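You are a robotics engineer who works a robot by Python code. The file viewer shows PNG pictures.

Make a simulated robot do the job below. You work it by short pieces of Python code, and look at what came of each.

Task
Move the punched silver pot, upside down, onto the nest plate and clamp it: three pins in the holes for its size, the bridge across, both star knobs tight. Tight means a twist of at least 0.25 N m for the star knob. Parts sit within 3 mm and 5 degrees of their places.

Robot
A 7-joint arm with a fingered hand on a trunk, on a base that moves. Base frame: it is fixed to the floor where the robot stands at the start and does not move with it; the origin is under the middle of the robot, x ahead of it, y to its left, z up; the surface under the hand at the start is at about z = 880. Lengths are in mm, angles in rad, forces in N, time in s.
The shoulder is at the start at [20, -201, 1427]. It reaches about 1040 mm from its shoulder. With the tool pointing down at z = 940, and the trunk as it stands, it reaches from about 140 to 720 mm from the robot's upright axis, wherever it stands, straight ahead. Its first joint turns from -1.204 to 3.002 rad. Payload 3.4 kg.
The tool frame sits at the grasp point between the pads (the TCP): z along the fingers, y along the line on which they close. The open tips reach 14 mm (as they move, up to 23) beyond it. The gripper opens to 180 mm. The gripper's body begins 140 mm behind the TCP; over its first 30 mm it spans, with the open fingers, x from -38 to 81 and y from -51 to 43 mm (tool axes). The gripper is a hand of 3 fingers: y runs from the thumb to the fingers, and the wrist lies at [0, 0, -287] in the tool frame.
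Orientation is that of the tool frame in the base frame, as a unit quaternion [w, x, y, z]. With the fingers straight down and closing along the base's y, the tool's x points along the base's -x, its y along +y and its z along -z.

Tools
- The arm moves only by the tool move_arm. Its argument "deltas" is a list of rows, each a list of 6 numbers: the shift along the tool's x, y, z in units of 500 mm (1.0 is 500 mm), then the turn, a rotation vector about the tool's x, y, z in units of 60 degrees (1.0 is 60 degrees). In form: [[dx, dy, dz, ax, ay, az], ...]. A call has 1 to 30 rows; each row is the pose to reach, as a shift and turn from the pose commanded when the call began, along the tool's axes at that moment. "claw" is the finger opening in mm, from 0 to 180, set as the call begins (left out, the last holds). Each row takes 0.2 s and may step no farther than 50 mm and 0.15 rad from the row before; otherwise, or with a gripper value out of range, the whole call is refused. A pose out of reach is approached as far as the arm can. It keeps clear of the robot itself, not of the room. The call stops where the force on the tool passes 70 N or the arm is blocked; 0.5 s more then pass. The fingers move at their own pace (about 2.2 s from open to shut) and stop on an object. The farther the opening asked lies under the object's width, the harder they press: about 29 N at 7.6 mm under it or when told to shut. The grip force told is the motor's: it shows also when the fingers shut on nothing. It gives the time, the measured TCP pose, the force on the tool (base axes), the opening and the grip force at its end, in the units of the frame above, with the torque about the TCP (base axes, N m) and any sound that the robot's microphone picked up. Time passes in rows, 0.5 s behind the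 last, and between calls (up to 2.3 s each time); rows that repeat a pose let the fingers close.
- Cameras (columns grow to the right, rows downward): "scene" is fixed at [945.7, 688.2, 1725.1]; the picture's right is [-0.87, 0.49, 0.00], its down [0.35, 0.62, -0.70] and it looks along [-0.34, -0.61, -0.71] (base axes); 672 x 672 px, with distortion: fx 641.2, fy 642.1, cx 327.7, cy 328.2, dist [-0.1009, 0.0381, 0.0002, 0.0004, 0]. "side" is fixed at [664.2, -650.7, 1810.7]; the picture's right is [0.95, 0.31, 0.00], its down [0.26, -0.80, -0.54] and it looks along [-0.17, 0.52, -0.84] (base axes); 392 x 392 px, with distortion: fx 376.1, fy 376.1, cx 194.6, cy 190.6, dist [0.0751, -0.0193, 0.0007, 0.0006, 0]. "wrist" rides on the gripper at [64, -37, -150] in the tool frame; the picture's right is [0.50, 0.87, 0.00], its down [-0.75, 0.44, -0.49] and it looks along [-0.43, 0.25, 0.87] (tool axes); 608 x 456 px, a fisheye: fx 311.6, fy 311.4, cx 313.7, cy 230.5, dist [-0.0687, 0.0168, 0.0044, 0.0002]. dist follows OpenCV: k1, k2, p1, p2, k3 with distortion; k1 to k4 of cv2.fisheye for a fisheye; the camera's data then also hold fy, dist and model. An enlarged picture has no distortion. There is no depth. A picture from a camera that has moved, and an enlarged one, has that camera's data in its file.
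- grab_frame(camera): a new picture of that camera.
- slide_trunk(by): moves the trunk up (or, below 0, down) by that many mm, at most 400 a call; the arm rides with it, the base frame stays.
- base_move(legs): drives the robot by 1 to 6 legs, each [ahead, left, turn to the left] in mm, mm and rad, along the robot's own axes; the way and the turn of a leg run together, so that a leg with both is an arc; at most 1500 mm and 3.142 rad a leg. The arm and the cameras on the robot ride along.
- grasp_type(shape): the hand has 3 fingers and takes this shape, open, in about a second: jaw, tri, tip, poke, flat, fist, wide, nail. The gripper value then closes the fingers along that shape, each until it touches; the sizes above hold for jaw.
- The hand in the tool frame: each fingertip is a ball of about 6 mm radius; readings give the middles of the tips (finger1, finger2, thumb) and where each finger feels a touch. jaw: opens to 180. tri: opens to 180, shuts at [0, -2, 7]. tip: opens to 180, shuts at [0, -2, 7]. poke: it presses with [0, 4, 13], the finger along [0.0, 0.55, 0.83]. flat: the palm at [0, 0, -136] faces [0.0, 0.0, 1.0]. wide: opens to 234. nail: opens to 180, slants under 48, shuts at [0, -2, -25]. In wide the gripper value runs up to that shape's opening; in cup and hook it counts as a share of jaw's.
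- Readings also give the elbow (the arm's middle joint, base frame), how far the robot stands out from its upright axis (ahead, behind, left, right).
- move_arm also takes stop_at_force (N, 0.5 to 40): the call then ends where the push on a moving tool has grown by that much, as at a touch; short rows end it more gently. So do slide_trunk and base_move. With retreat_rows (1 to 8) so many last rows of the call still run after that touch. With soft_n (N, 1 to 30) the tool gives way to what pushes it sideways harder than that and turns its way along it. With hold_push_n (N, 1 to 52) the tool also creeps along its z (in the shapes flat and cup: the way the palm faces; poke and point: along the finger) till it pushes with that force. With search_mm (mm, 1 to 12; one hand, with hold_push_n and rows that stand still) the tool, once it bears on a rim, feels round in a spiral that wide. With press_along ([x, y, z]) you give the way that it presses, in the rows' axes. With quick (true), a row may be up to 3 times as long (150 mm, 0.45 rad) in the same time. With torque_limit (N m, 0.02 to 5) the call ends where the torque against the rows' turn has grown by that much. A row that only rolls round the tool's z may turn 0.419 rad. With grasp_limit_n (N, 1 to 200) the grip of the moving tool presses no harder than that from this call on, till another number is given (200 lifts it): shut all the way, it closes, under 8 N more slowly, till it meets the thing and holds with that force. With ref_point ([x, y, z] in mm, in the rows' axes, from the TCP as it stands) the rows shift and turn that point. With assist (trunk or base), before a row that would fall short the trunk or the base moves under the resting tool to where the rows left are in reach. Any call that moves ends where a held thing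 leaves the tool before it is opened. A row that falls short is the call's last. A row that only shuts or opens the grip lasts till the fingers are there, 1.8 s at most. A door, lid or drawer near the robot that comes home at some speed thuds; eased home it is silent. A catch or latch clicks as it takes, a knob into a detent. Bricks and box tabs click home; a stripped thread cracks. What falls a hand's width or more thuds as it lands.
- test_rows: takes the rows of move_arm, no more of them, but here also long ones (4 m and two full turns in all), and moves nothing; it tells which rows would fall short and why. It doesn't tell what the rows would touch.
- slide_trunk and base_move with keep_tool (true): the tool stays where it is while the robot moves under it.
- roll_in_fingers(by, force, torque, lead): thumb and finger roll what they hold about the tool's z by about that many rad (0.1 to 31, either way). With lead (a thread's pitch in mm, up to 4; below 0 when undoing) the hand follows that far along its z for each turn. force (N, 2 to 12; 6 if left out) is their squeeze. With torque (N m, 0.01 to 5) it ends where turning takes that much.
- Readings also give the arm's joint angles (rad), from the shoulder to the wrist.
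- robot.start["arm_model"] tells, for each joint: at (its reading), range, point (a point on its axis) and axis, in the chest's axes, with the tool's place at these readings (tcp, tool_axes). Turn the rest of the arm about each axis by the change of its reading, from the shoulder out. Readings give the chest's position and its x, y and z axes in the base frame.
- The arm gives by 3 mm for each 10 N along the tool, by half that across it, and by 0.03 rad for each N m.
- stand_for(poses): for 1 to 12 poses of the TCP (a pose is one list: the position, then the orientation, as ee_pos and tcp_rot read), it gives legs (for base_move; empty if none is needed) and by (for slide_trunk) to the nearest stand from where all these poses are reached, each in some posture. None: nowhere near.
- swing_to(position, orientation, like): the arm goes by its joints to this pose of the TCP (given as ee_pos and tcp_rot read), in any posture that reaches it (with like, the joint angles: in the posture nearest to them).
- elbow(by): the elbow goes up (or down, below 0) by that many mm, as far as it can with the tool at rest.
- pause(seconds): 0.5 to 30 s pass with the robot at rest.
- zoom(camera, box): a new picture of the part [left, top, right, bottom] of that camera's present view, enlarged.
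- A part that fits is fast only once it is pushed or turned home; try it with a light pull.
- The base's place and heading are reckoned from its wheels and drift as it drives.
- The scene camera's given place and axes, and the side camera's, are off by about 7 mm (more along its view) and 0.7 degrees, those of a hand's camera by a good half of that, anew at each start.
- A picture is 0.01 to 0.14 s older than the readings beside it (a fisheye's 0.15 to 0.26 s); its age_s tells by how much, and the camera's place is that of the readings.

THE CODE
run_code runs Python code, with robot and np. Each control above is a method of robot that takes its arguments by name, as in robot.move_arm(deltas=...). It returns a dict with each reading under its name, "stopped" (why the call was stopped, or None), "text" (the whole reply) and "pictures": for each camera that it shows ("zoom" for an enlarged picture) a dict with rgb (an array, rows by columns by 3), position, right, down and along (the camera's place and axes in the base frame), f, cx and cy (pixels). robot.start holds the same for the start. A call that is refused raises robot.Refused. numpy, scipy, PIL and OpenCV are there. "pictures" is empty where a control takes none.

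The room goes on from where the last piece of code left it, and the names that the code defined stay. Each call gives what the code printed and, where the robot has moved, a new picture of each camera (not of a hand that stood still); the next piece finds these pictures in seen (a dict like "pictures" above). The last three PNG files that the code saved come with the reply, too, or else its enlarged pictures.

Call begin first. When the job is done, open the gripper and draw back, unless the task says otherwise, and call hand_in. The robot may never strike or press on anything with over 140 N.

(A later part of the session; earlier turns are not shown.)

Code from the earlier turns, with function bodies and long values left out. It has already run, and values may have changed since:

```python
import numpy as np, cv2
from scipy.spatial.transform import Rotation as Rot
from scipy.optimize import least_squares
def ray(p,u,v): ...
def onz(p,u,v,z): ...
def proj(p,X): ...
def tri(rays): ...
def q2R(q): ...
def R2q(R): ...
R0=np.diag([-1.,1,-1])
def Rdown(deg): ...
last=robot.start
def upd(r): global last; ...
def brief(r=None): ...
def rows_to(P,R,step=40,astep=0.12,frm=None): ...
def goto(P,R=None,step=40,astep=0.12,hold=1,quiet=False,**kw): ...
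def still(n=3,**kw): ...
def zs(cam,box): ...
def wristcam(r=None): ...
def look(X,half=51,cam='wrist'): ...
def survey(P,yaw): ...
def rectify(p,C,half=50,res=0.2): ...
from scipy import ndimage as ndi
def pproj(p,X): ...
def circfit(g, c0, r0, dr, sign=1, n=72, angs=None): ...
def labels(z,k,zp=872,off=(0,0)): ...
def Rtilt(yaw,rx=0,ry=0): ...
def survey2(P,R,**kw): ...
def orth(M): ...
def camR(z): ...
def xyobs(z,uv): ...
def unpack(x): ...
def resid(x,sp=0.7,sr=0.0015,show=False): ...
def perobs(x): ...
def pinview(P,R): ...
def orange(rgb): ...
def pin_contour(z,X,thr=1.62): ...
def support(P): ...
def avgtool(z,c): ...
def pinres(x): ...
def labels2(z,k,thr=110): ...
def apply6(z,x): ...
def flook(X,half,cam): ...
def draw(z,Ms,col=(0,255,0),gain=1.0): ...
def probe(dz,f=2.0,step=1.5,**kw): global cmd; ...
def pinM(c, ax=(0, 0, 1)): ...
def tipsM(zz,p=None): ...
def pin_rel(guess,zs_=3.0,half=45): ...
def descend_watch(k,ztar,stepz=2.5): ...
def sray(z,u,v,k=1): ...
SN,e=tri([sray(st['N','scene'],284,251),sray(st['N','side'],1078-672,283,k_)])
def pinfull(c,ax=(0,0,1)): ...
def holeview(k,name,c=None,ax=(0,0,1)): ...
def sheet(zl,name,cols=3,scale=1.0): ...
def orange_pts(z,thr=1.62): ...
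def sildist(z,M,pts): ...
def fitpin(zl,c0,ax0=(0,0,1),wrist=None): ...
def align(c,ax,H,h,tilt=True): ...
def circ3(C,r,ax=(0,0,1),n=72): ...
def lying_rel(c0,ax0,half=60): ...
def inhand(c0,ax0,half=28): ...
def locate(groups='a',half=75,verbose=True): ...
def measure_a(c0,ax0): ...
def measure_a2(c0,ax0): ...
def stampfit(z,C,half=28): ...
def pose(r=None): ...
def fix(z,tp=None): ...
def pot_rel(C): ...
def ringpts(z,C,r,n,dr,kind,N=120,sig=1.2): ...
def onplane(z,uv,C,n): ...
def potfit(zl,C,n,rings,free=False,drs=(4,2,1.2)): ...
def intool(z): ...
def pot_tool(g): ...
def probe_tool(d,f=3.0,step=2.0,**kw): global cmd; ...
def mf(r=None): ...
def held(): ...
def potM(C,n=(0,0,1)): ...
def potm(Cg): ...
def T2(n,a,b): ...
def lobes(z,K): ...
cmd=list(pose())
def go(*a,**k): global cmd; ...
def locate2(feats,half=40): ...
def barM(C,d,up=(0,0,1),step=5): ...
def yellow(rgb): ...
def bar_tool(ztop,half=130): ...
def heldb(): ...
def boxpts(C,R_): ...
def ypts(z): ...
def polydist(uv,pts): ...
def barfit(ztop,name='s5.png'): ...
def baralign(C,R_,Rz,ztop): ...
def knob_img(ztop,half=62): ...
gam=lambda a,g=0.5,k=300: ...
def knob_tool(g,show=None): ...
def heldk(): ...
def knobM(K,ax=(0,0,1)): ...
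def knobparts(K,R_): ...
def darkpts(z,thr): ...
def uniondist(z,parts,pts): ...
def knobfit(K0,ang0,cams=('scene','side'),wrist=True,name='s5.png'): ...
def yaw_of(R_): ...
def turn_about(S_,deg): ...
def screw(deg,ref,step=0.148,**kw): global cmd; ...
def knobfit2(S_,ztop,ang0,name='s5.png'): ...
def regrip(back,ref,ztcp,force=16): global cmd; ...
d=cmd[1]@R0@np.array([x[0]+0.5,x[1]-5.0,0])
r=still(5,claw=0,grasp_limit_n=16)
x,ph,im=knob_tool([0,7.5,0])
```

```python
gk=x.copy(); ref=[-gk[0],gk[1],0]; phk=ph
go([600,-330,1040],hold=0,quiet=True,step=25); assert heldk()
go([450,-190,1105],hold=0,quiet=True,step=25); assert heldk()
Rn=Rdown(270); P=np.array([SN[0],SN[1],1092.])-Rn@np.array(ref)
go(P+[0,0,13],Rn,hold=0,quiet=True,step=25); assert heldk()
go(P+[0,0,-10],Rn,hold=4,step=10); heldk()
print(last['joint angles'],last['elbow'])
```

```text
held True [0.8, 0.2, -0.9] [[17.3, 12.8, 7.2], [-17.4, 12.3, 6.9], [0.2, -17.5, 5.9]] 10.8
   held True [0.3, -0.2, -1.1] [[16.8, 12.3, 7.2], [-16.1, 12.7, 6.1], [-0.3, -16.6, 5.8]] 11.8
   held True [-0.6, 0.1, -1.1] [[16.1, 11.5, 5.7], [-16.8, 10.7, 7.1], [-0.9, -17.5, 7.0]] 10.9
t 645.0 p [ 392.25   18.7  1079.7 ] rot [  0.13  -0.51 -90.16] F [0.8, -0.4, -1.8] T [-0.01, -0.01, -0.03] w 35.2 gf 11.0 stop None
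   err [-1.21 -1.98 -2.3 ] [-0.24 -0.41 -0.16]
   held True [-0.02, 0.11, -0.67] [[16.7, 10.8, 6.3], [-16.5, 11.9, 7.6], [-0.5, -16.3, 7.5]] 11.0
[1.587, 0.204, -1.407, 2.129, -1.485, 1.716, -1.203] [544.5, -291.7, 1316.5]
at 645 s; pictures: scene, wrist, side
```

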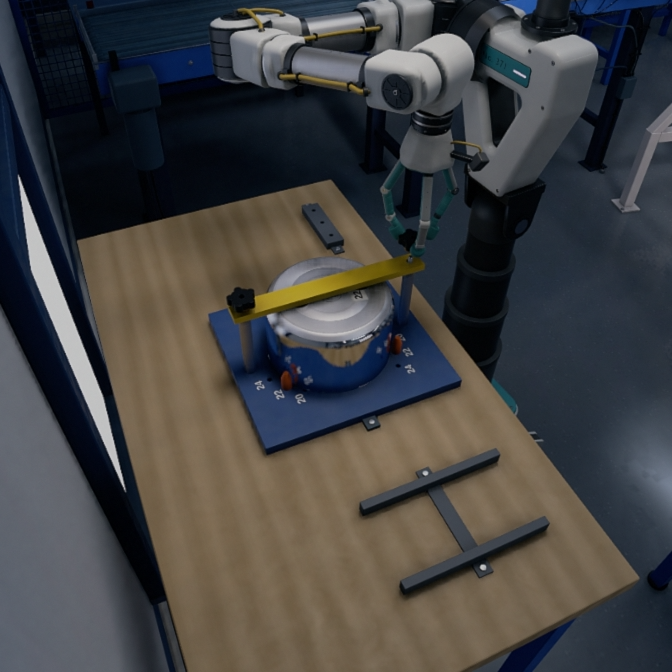

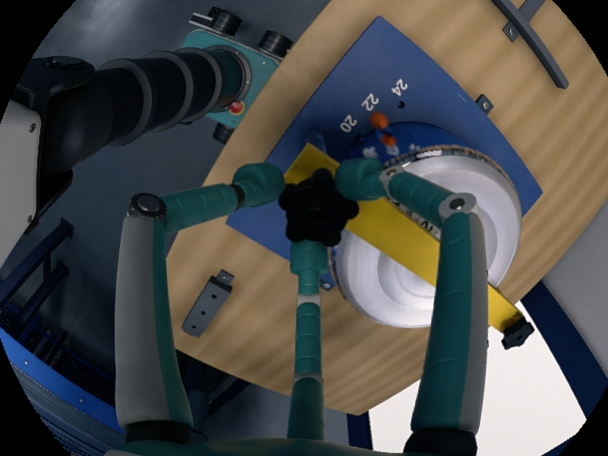

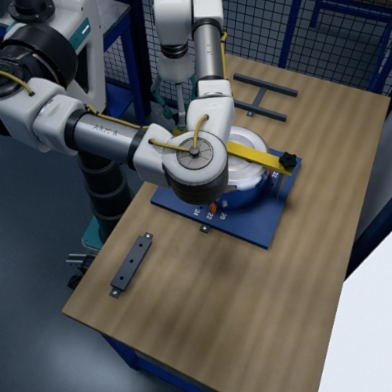

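```python
rows=[[0,0,0,0,0,-1.55*i/4] for i in range(1,5)]+[[0,0,0,0,0,-1.55+5.0*i/12] for i in range(1,13)]
print(robot.test_rows(deltas=rows)['text'])
P,R=turn_about(SN,90); go(P,R,hold=4); heldk(); print(last['joint angles'])
Kt=pose()[0]+pose()[1]@R0@gk; print(Kt)
K,RK,ang=knobfit(Kt,phk+yaw_of(cmd[1]))
```

```text
every row is in reach
fingertips at the last pose, as now bent (base frame): [[373.0, 7.0, 1074.0], [390.0, 43.0, 1073.0], [411.0, 10.0, 1074.0]]
t 648.3 p [ 399.05   11.4  1080.3 ] rot [-0.23 -0.23  0.  ] F [0.0, 0.5, -1.0] T [0.04, -0.04, -0.02] w 35.4 gf 10.9 stop None
   err [-1.08 -0.8  -1.7 ] [-0.23 -0.23 -0.  ]
   held True [-0.16, 0.08, -0.61] [[16.6, 10.9, 6.0], [-16.3, 12.0, 7.4], [0.2, -16.7, 6.9]] 10.9
[1.588, 0.236, -1.398, 2.133, -1.477, 1.723, -2.803]
[ 399.96   18.98 1079.6 ]
   knob in hand frame [ 2.12  8.27 -3.4 ] inl 0.44 lobe angle 56.0
knob top [ 393.76   19.92 1080.91] lean [ 0.35 -0.31] ang 56.6 hub [ 393.61   20.06 1055.21] tool off [-6.38  0.86 -1.76] inl 0.27
at 648 s; pictures: scene, wrist, side, s5.png
```

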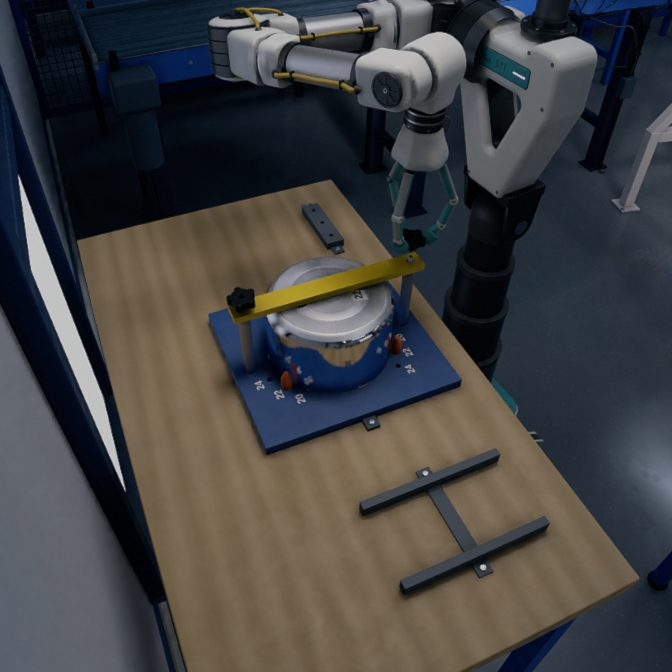

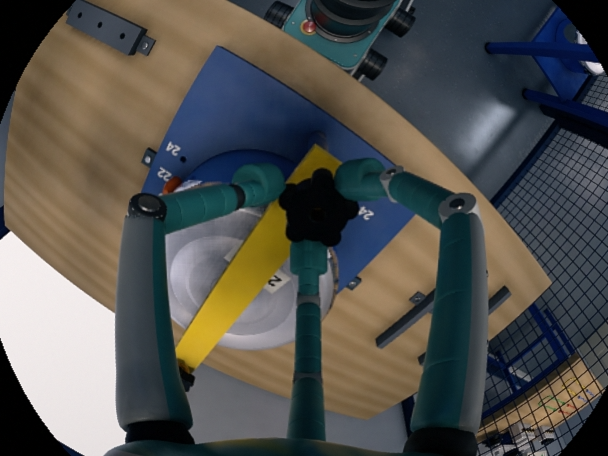

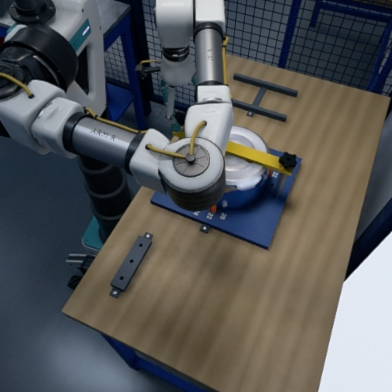

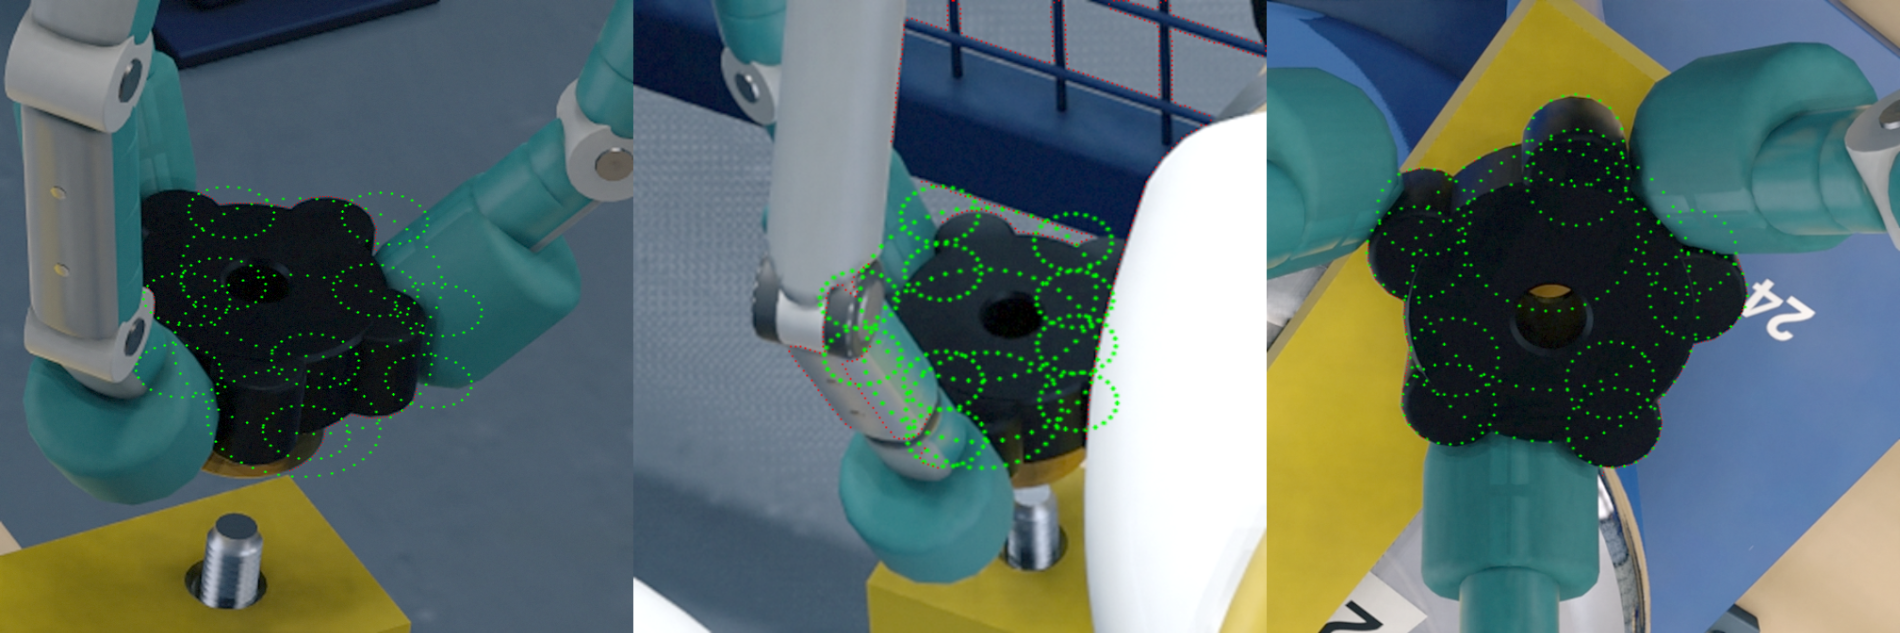

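```python
Kt=pose()[0]+pose()[1]@R0@gk
go(cmd[0]+[SN[0]-Kt[0],SN[1]-Kt[1],SN[2]+4+25.7-Kt[2]],hold=4,step=5)
Kt=pose()[0]+pose()[1]@R0@gk; print(Kt)
def two(Kt,name='s5.png',RK=None,g=0.5):
    zs=[flook(Kt-[0,0,17],h,c) for c,h in (('scene',26),('side',14))]; ims=[]
    for z_ in zs:
        zz=dict(z_); zz['rgb']=gam(z_['rgb'],g)
        ax=np.array([0,0,1.]) if RK is None else RK[:,2]
        ims.append(cv2.resize(draw(zz,[circ3(Kt,4.8,ax,24),circ3(Kt-25.7*ax,12,ax,40),circ3(SN,2.9,n=16)]),(900,900),interpolation=cv2.INTER_CUBIC))
    sheet(ims,name,cols=2); return zs
zs=two(Kt)
```

```text
t 649.8 p [ 399.45   11.7  1071.  ] rot [-0.23 -0.23  0.  ] F [0.2, -1.3, -0.9] T [0.04, 0.01, 0.0] w 35.4 gf 11.3 stop None
   err [-1.76 -1.3  -0.57] [-0.23 -0.23 -0.  ]
[ 400.36   19.28 1070.3 ]
at 650 s; pictures: scene, wrist, side, s5.png
```

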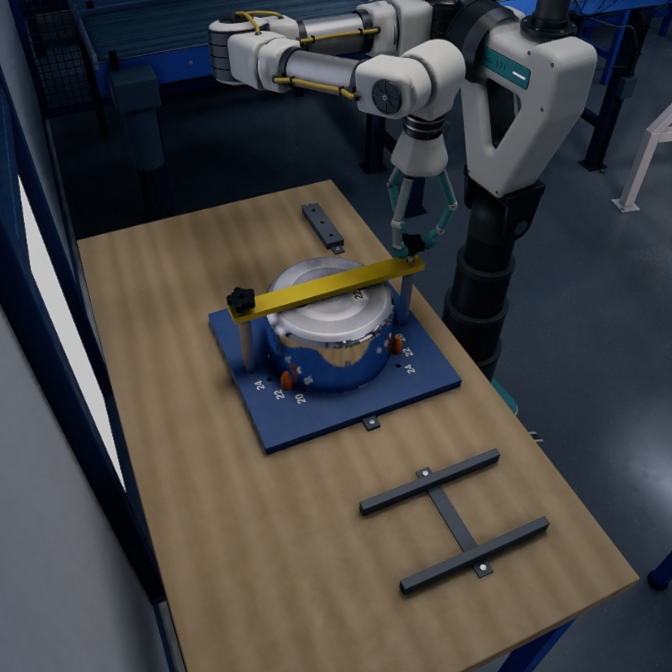

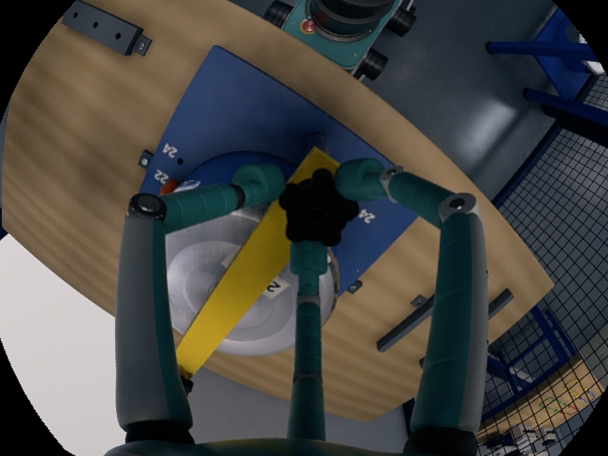

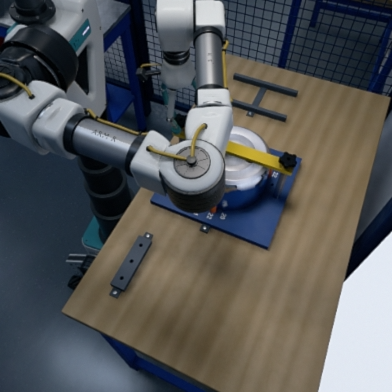

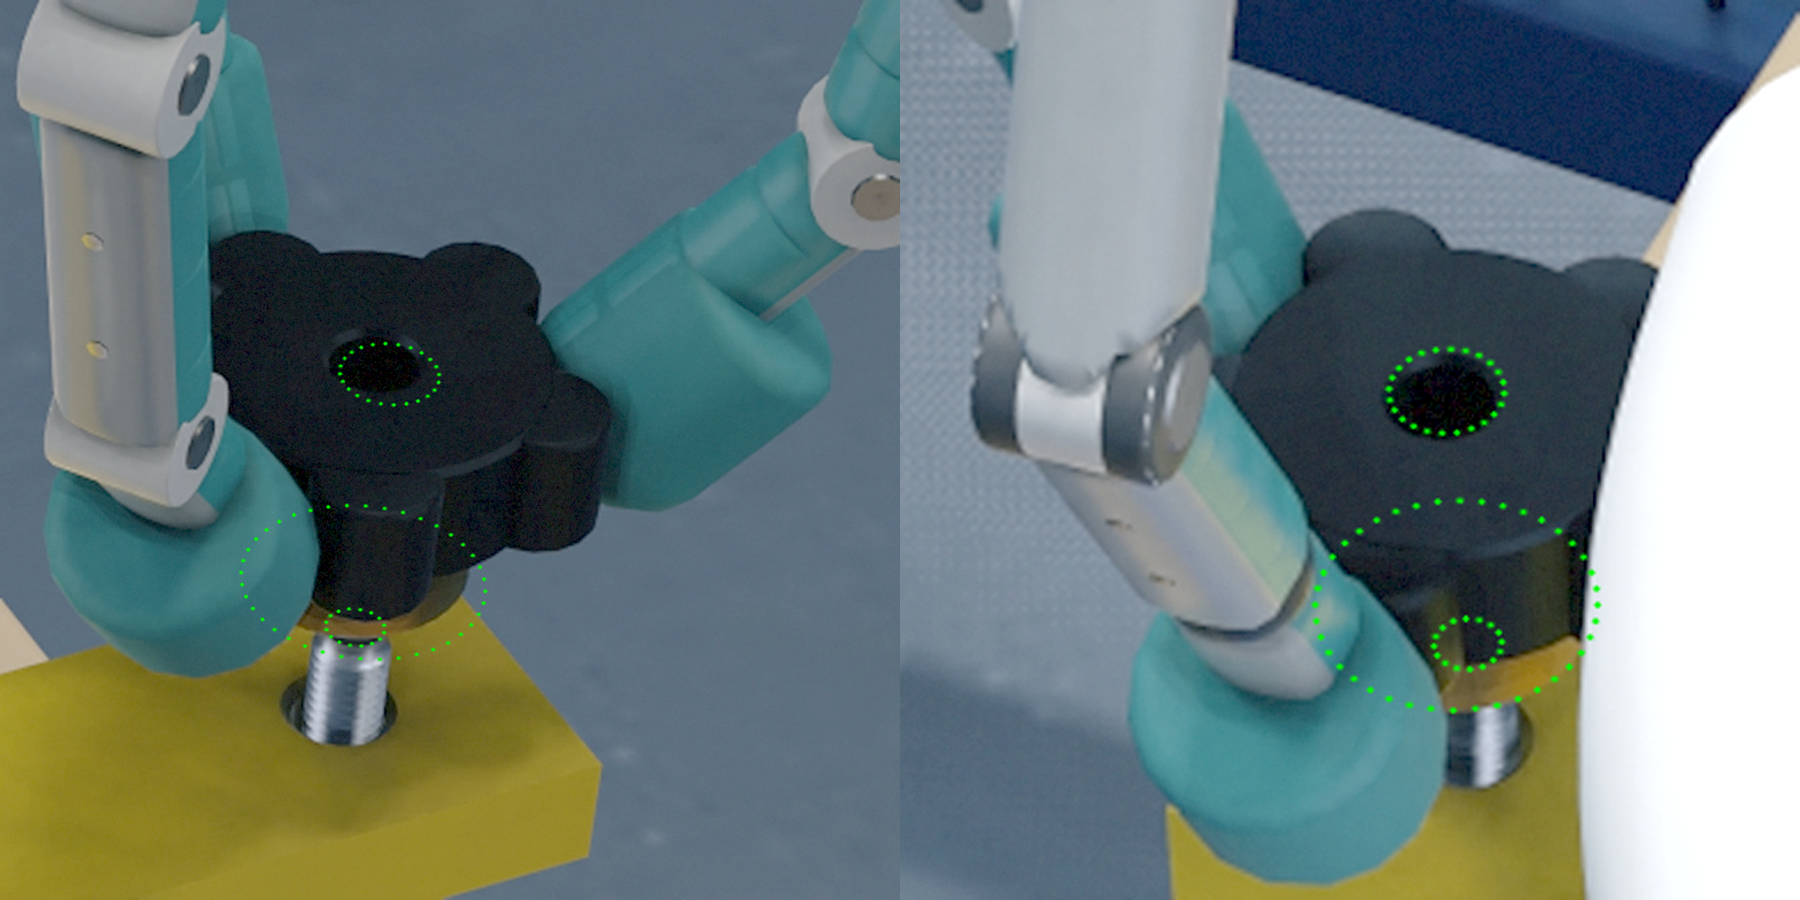

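```python
def knobfit3(K0,ang0,thr=(26,62,50),name='s5.png'):
    ob=[]; parts0=knobparts(K0,Rot.from_euler('z',ang0,degrees=True).as_matrix())
    zl=[flook(K0-[0,0,14],26,'scene'),flook(K0-[0,0,14],15,'side'),fix(look(K0-[0,0,5],66),(cmd[0],pose()[1]))]
    for i,(z_,t) in enumerate(zip(zl,thr)):
        k=z_['f']/np.linalg.norm(z_['position']-K0)
        m=np.zeros(z_['rgb'].shape[:2],np.uint8)
        for M in parts0: cv2.fillConvexPoly(m,cv2.convexHull(pproj(z_,M).astype(np.int32)),1)
        near=ndi.distance_transform_edt(1-m)<3.5*k
        zz=dict(z_); rgb=z_['rgb'].copy(); rgb[~near]=200; zz['rgb']=rgb
        p=darkpts(zz,t); f=ndi.maximum_filter(rgb.astype(float).min(2),9)
        p=p[f[p[:,1].astype(int),p[:,0].astype(int)]<190]
        ob.append((z_,p,k,int(i==2)))
    def mk(x): return x[:3],Rot.from_rotvec([x[3],x[4],0]).as_matrix()@Rot.from_euler('z',x[5]).as_matrix()
    def rs(x):
        K,R_=mk(x); o=[uniondist(z_,knobparts(K-w_*x[6:9],R_),p)/k/0.2 for z_,p,k,w_ in ob]
        return np.r_[np.concatenate(o),x[6:9]/1.0,x[3:5]/0.05]
    x=np.r_[K0,0,0,np.radians(ang0),0,0,0]
    for fs_ in (3,1): s_=least_squares(rs,x,loss='cauchy',f_scale=fs_,x_scale=[1,1,1,.05,.05,.05,1,1,1],max_nfev=40); x=s_.x
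    K,R_=mk(x); print('knob top',K,'lean',np.degrees(R_[:2,2]),'ang',round(np.degrees(x[5])%72,1),'hub',K-25.7*R_[:,2],'tool off',x[6:9],'inl',round(np.mean(abs(s_.fun)<1.5),2))
    ims=[]
    for z_,p,k,w_ in ob:
        zz=dict(z_); zz['rgb']=gam(z_['rgb'],0.5); zz['rgb']=cv2.resize(zz['rgb'],None,fx=1,fy=1)
        im=draw(zz,knobparts(K-w_*x[6:9],R_)+[circ3(K-w_*x[6:9]-25.7*R_[:,2],12,R_[:,2],40),circ3(K-w_*x[6:9],4.8,R_[:,2],20)])
        for u_,v_ in p: im[int(v_),int(u_)]=(255,0,0)
        ims.append(cv2.resize(im,(672,672)))
    sheet(ims,name); return K,R_,np.degrees(x[5])
K,RK,ang=knobfit3(Kt+[0.5,-0.5,0.8],56.0)
# stud: pixel picks in the 900 px views
def tri(zs,uvs,S=900):
    A=np.zeros((3,3)); b=np.zeros(3)
    for z_,uv in zip(zs,uvs):
        s=z_['rgb'].shape[0]/S; u=(uv[0]+.5)*s-.5; v=(uv[1]+.5)*s-.5
        d=np.array(z_['along'])+np.array(z_['right'])*(u-z_['cx'])/z_['f']+np.array(z_['down'])*(v-z_['cy'])/z_['f']; d/=np.linalg.norm(d)
        M=np.eye(3)-np.outer(d,d); A+=M; b+=M@np.array(z_['position'])
    return np.linalg.solve(A,b)
print('bore',tri(zs,[(378,358),(545,394)]),'bar hole',tri(zs,[(339,710),(578,741)]))
```

```text
Traceback (most recent call last):
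  File "code97", line 27, in <module>
    K,RK,ang=knobfit3(Kt+[0.5,-0.5,0.8],56.0)
             ~~~~~~~~^^^^^^^^^^^^^^^^^^^^^^^^
  File "code97", line 3, in knobfit3
    zl=[flook(K0-[0,0,14],26,'scene'),flook(K0-[0,0,14],15,'side'),fix(look(K0-[0,0,5],66),(cmd[0],pose()[1]))]
        ~~~~~^^^^^^^^^^^^^^^^^^^^^^^^
  File "code14", line 37, in flook
    def flook(X,half,cam): return apply6(look(X,half,cam),FIXC[cam])
                                         ~~~~^^^^^^^^^^^^
  File "code5", line 18, in look
    zz=zs(cam,[round(u-hw),round(v-hh),round(u+hw),round(v+hh)])
TypeError: 'list' object is not callable
at 650 s; pictures: none, as the robot has not moved
```

```python
ztwo=zs
def zs(cam,box): return robot.zoom(camera=cam,box=[int(b) for b in box])['pictures']['zoom']
def two(Kt,name='s5.png',RK=None,g=0.5):
    zl=[flook(Kt-[0,0,17],h,c) for c,h in (('scene',26),('side',14))]; ims=[]
    for z_ in zl:
        zz=dict(z_); zz['rgb']=gam(z_['rgb'],g)
        ax=np.array([0,0,1.]) if RK is None else RK[:,2]
        ims.append(cv2.resize(draw(zz,[circ3(Kt,4.8,ax,24),circ3(Kt-25.7*ax,12,ax,40),circ3(SN,2.9,n=16)]),(900,900),interpolation=cv2.INTER_CUBIC))
    sheet(ims,name,cols=2); return zl
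def tri900(zl,uvs,S=900):
    A=np.zeros((3,3)); b=np.zeros(3)
    for z_,uv in zip(zl,uvs):
        s=z_['rgb'].shape[0]/S; u=(uv[0]+.5)*s-.5; v=(uv[1]+.5)*s-.5
        d=np.array(z_['along'])+np.array(z_['right'])*(u-z_['cx'])/z_['f']+np.array(z_['down'])*(v-z_['cy'])/z_['f']; d/=np.linalg.norm(d)
        M=np.eye(3)-np.outer(d,d); A+=M; b+=M@np.array(z_['position'])
    return np.linalg.solve(A,b)
print('bore',tri900(ztwo,[(378,358),(545,394)]),'bar hole',tri900(ztwo,[(339,710),(578,741)]))
K,RK,ang=knobfit3(Kt+[0.5,-0.5,0.8],56.0)
```

```text
bore [ 400.81   17.86 1071.41] bar hole [ 401.56   19.17 1028.42]
knob top [ 401.09   18.02 1071.34] lean [0.33 0.92] ang 56.6 hub [ 400.94   17.6  1045.65] tool off [-0.25 -1.99 -1.19] inl 0.66
at 650 s; pictures: s5.png
```

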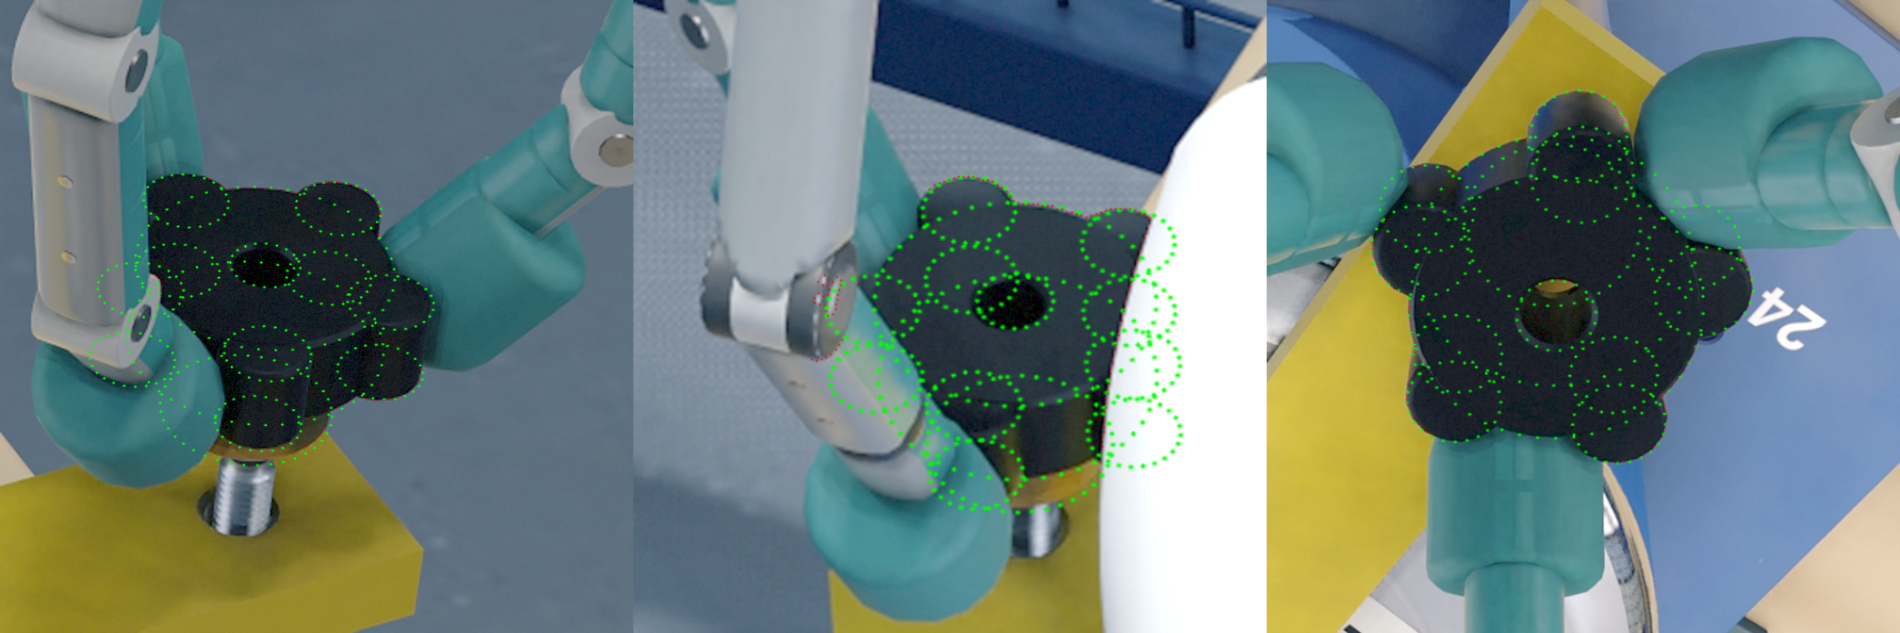

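```python
SN=np.array([401.25,19.55,1039.5])
hub=K-25.7*RK[:,2]; d=np.array([SN[0]-hub[0],SN[1]-hub[1],SN[2]+2.5-hub[2]]); print(d)
p0=pose()[0]; go(cmd[0]+d,step=2,hold=4); print(pose()[0]-p0, mf())
K,RK,ang=knobfit3(K+pose()[0]-p0,ang)
```

```text
[ 0.31  1.95 -3.65]
t 651.3 p [ 398.95   13.5  1067.8 ] rot [-0.23 -0.23  0.  ] F [-0.1, -0.5, -0.4] T [0.02, -0.01, 0.01] w 35.4 gf 11.0 stop None
   err [-2.56 -1.44 -0.12] [-0.23 -0.23 -0.  ]
[-0.5  1.8 -3.2] [0.15, 0.1, -0.55]
knob top [ 401.56   20.24 1068.62] lean [0.36 0.9 ] ang 56.6 hub [ 401.4    19.83 1042.93] tool off [-0.18 -1.74 -0.01] inl 0.68
at 651 s; pictures: scene, wrist, side, s5.png
```

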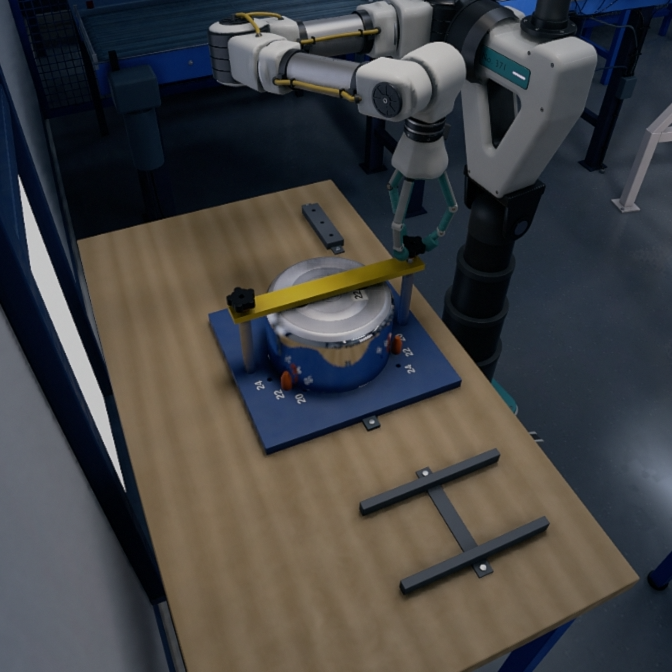

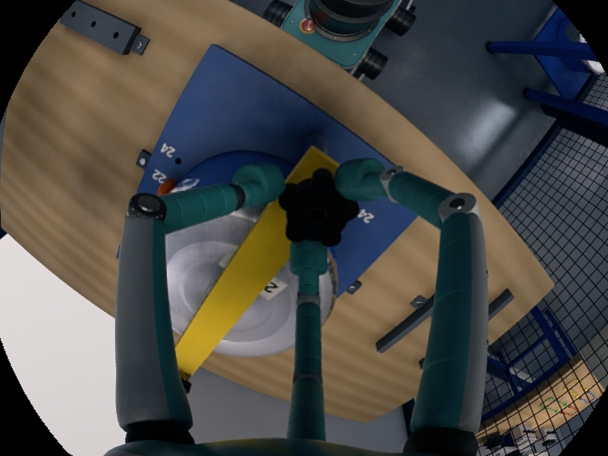

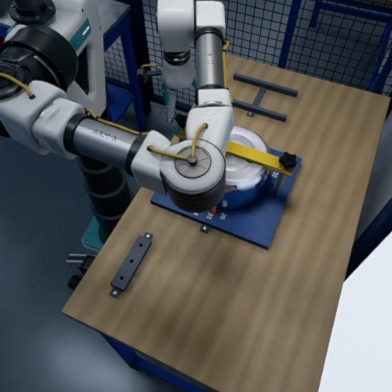

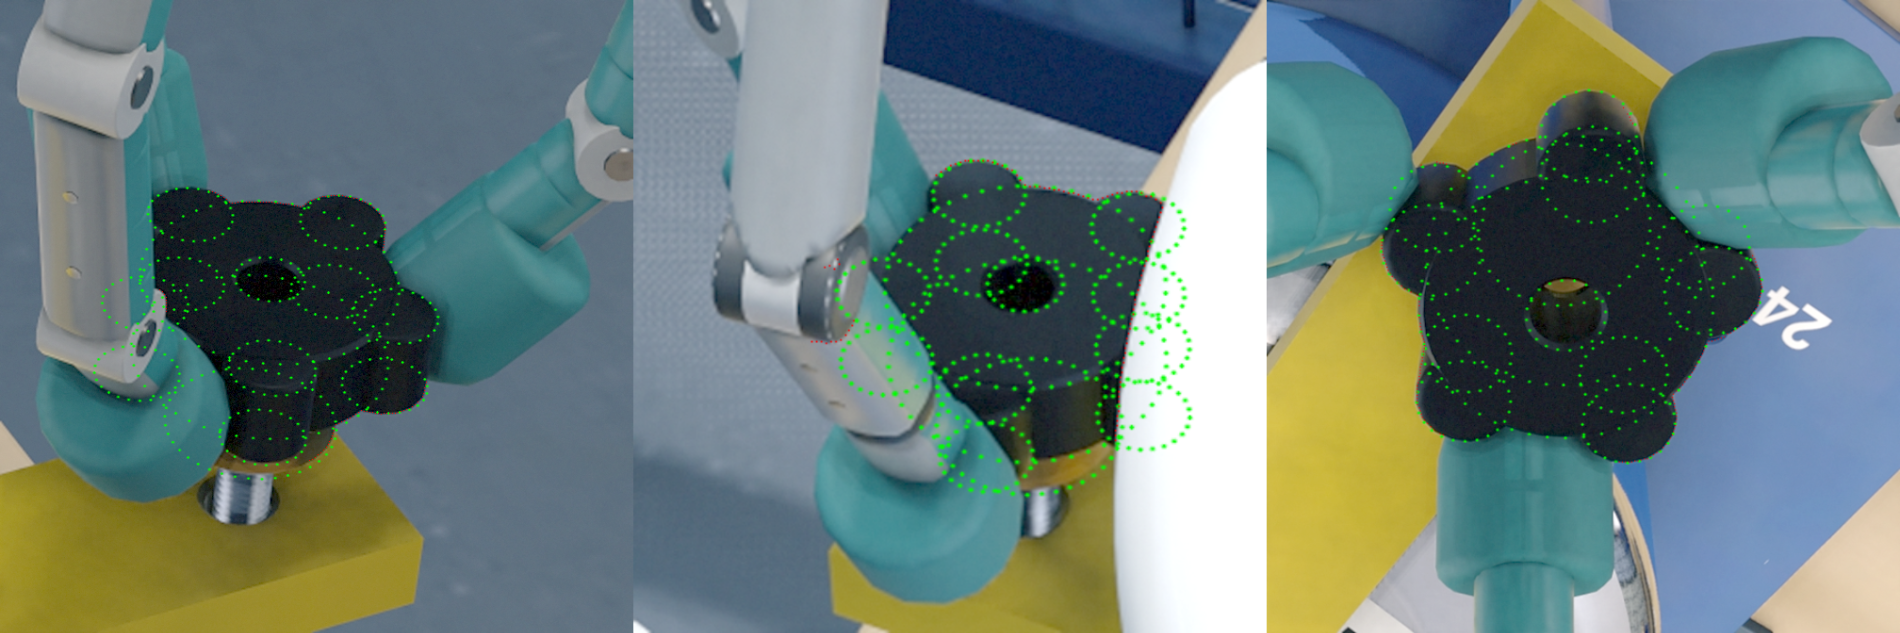

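```python
p0=pose()[0]
r=probe(-(3.4+9),3.0,0.8); r=still(3); print(pose()[0]-p0,mf(),r['torque'],r['fingertips'],r['touch'])
K,RK,ang=knobfit3(K+pose()[0]-p0,ang); print('hub below stud top',SN[2]-(K[2]-25.7))
```

```text
t 654.6 p [ 399.65   12.4  1059.8 ] rot [-0.34 -0.23  0.  ] F [-1.6, -1.1, -0.1] T [0.02, 0.04, 0.01] w 35.5 gf 15.0 stop stopped in row 14: the force on the tool changed by as much as was asked; the commanded pose now lies on the row's line, as far along as the tool got
[ 0.7 -1.1 -8. ] [-2.06, -1.2, -0.12] [0.01, 0.04, 0.01] [[20.2, 11.8, 5.8], [-20.2, 11.7, 6.4], [-0.2, -20.7, 6.0]] [[16.5, 10.4, 5.7], [-18.0, 10.9, 5.7], [-0.1, -17.4, 5.2]]
knob top [ 401.43   20.21 1059.43] lean [0.9  0.25] ang 56.6 hub [ 401.03   20.09 1033.73] tool off [-0.25 -1.79 -1.28] inl 0.68
hub below stud top 5.76940986420027
at 655 s; pictures: scene, wrist, side, s5.png
```

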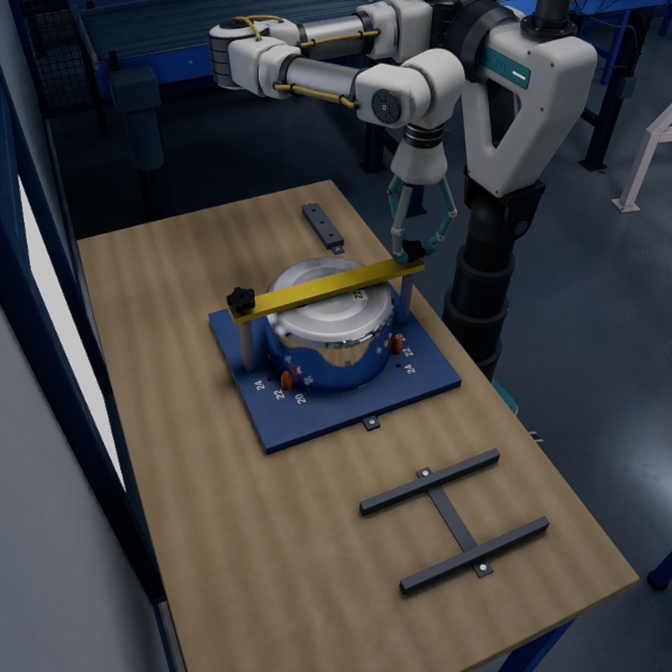

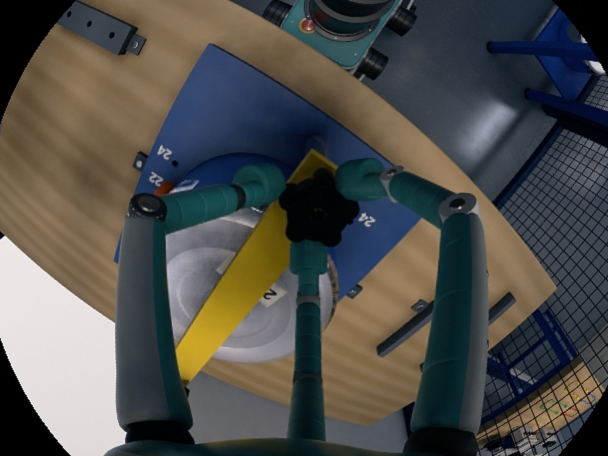

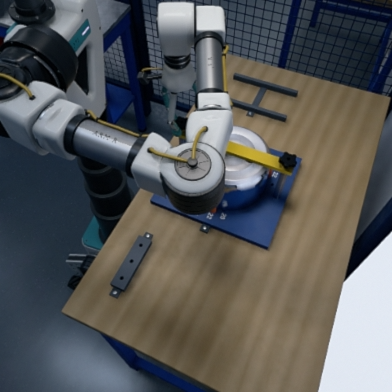

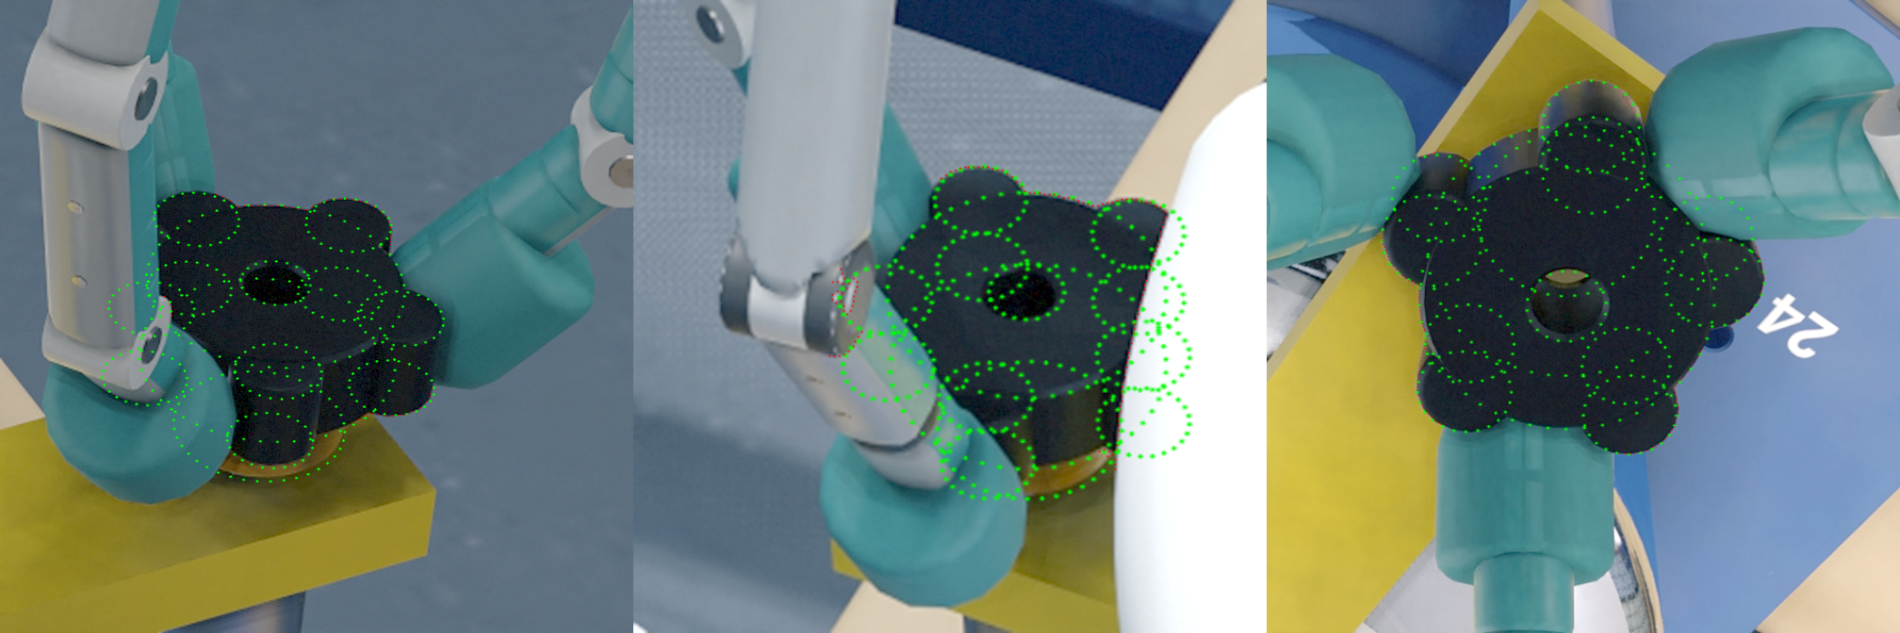

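```python
SN=np.array([401.2,20.05,1039.5]); kz,ka=K[2],ang
ref=[-0.9,7.8,0]
r,g=screw(144,ref,hold_push_n=2,torque_limit=0.15)
if not r['stopped']:
    r,g=screw(144,ref,hold_push_n=2,torque_limit=0.15)
r=still(2)
K,RK,ang=knobfit3(np.array([SN[0],SN[1],kz-0.9]),ang); kz=K[2]; print('gap',kz-25.7-1028.45)
```

```text
turned 143.9 J7 -0.279 z 1057.8 F [-2.6, -2.8, 0.2] T [-0.01, 0.05, 0.03] gf 15.9 | None
turned 143.9 J7 2.19 z 1057.2 F [-1.3, 0.8, 2.9] T [0.05, 0.06, 0.03] gf 16.3 | None
knob top [ 401.15   20.13 1058.86] lean [-0.22  0.26] ang 58.2 hub [ 401.25   20.02 1033.17] tool off [ 0.05 -2.07  0.28] inl 0.69
gap 4.714568040653376
at 664 s; pictures: scene, wrist, side, s5.png
```

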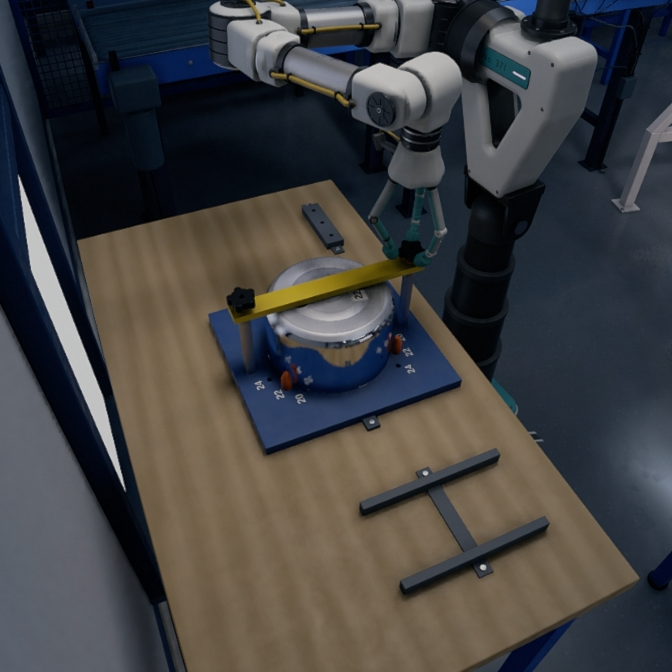

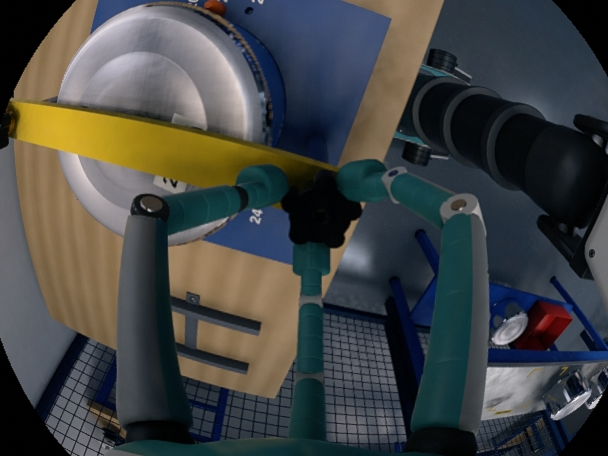

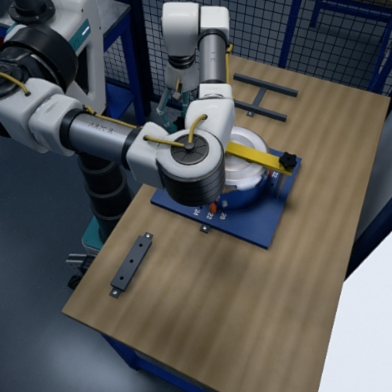

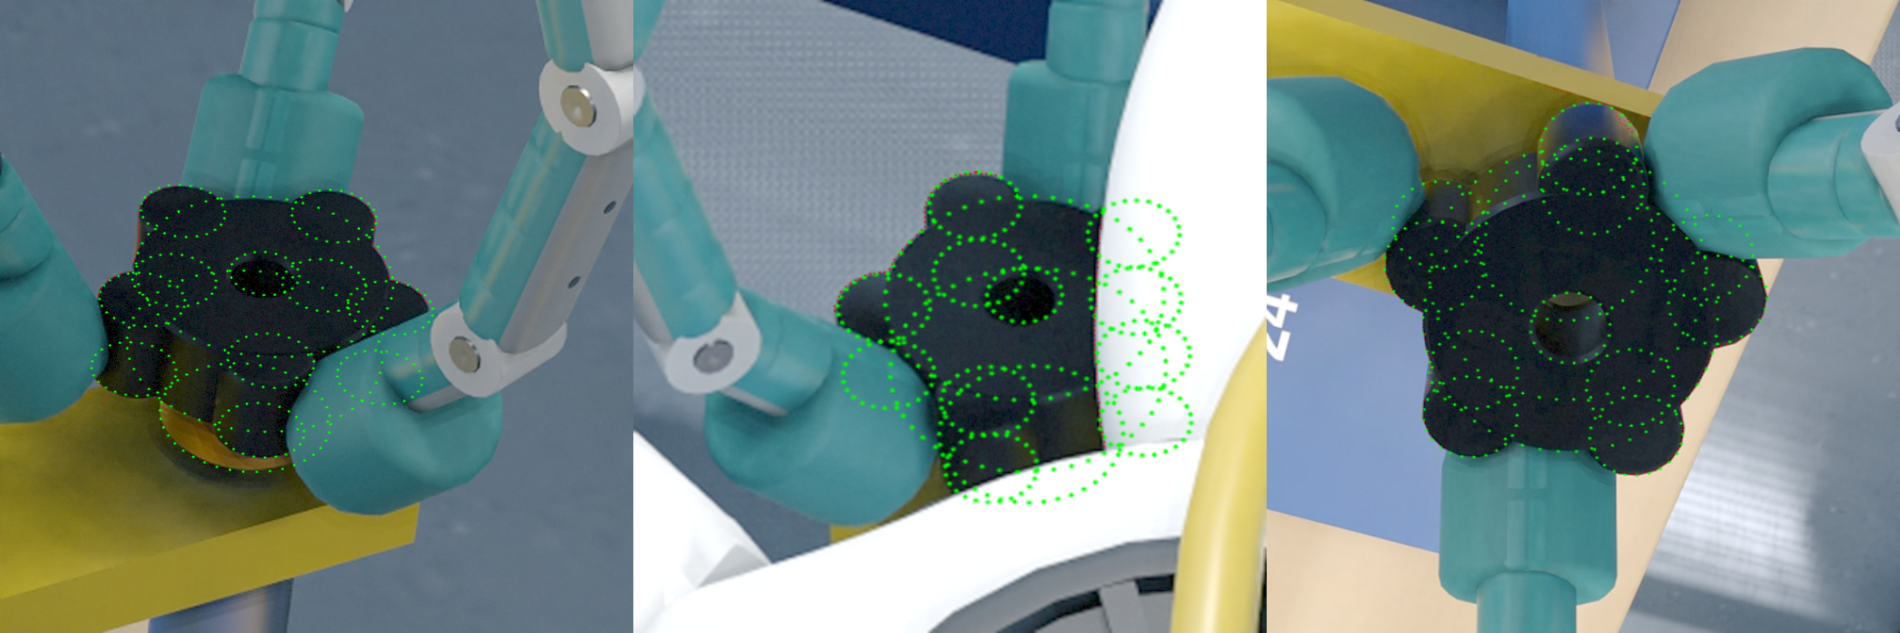

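```python
for i in range(2):
    regrip(288,ref,kz-1.0)
    r,g=screw(144,ref,hold_push_n=2,torque_limit=0.15)
    if r['stopped']: break
    r,g=screw(144,ref,hold_push_n=2,torque_limit=0.15)
    if r['stopped']: break
    r=still(2)
    K,RK,ang=knobfit3(np.array([SN[0],SN[1],kz-0.9]),ang); kz=K[2]; print('gap',kz-25.7-1028.45)
```

```text
turned -288.5 J7 -2.808 z 1057.5 F [0.1, -0.1, 0.1] T [0.01, 0.0, 0.01] gf 0.0 | None
   regrip [[21.2, 11.5, 7.4], [-20.3, 11.8, 6.8], [-0.6, -19.1, 6.0]] [[17.0, 10.9, 7.0], [-18.5, 10.3, 7.0], [0.1, -17.3, 6.2]] [-0.84, -0.81, 0.28] [0.03, -0.02, 0.01] 13.0
turned 144.0 J7 -0.283 z 1056.0 F [-4.0, -2.6, 2.1] T [-0.03, 0.02, 0.02] gf 16.0 | None
turned 144.3 J7 2.189 z 1055.6 F [-1.5, -2.5, 1.6] T [-0.02, 0.09, 0.06] gf 16.0 | None
knob top [ 400.95   19.91 1057.78] lean [-0.84 -0.36] ang 57.1 hub [ 401.33   20.07 1032.08] tool off [-0.09 -2.76 -0.2 ] inl 0.67
gap 3.630713493599842
turned -288.0 J7 -2.805 z 1055.4 F [0.1, 0.7, 0.1] T [0.04, -0.02, 0.0] gf 0.0 | None
   regrip [[21.7, 12.2, 6.5], [-19.6, 11.4, 6.9], [0.2, -20.6, 5.9]] [[18.4, 10.9, 7.0], [-17.0, 10.4, 6.3], [-0.3, -17.3, 5.9]] [-0.46, 0.18, -0.16] [0.05, 0.0, 0.03] 16.0
turned 144.0 J7 -0.276 z 1055.1 F [-5.9, -4.2, 1.7] T [-0.05, 0.06, 0.0] gf 16.1 | None
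turned 144.0 J7 2.194 z 1053.1 F [-3.0, 0.9, 2.0] T [-0.01, 0.09, 0.03] gf 16.2 | None
knob top [ 400.82   19.99 1056.86] lean [-1.41 -0.37] ang 57.8 hub [ 401.46   20.16 1031.17] tool off [-0.39 -1.2   0.3 ] inl 0.7
gap 2.7079287535839285
at 702 s; pictures: scene, wrist, side, s5.png
```

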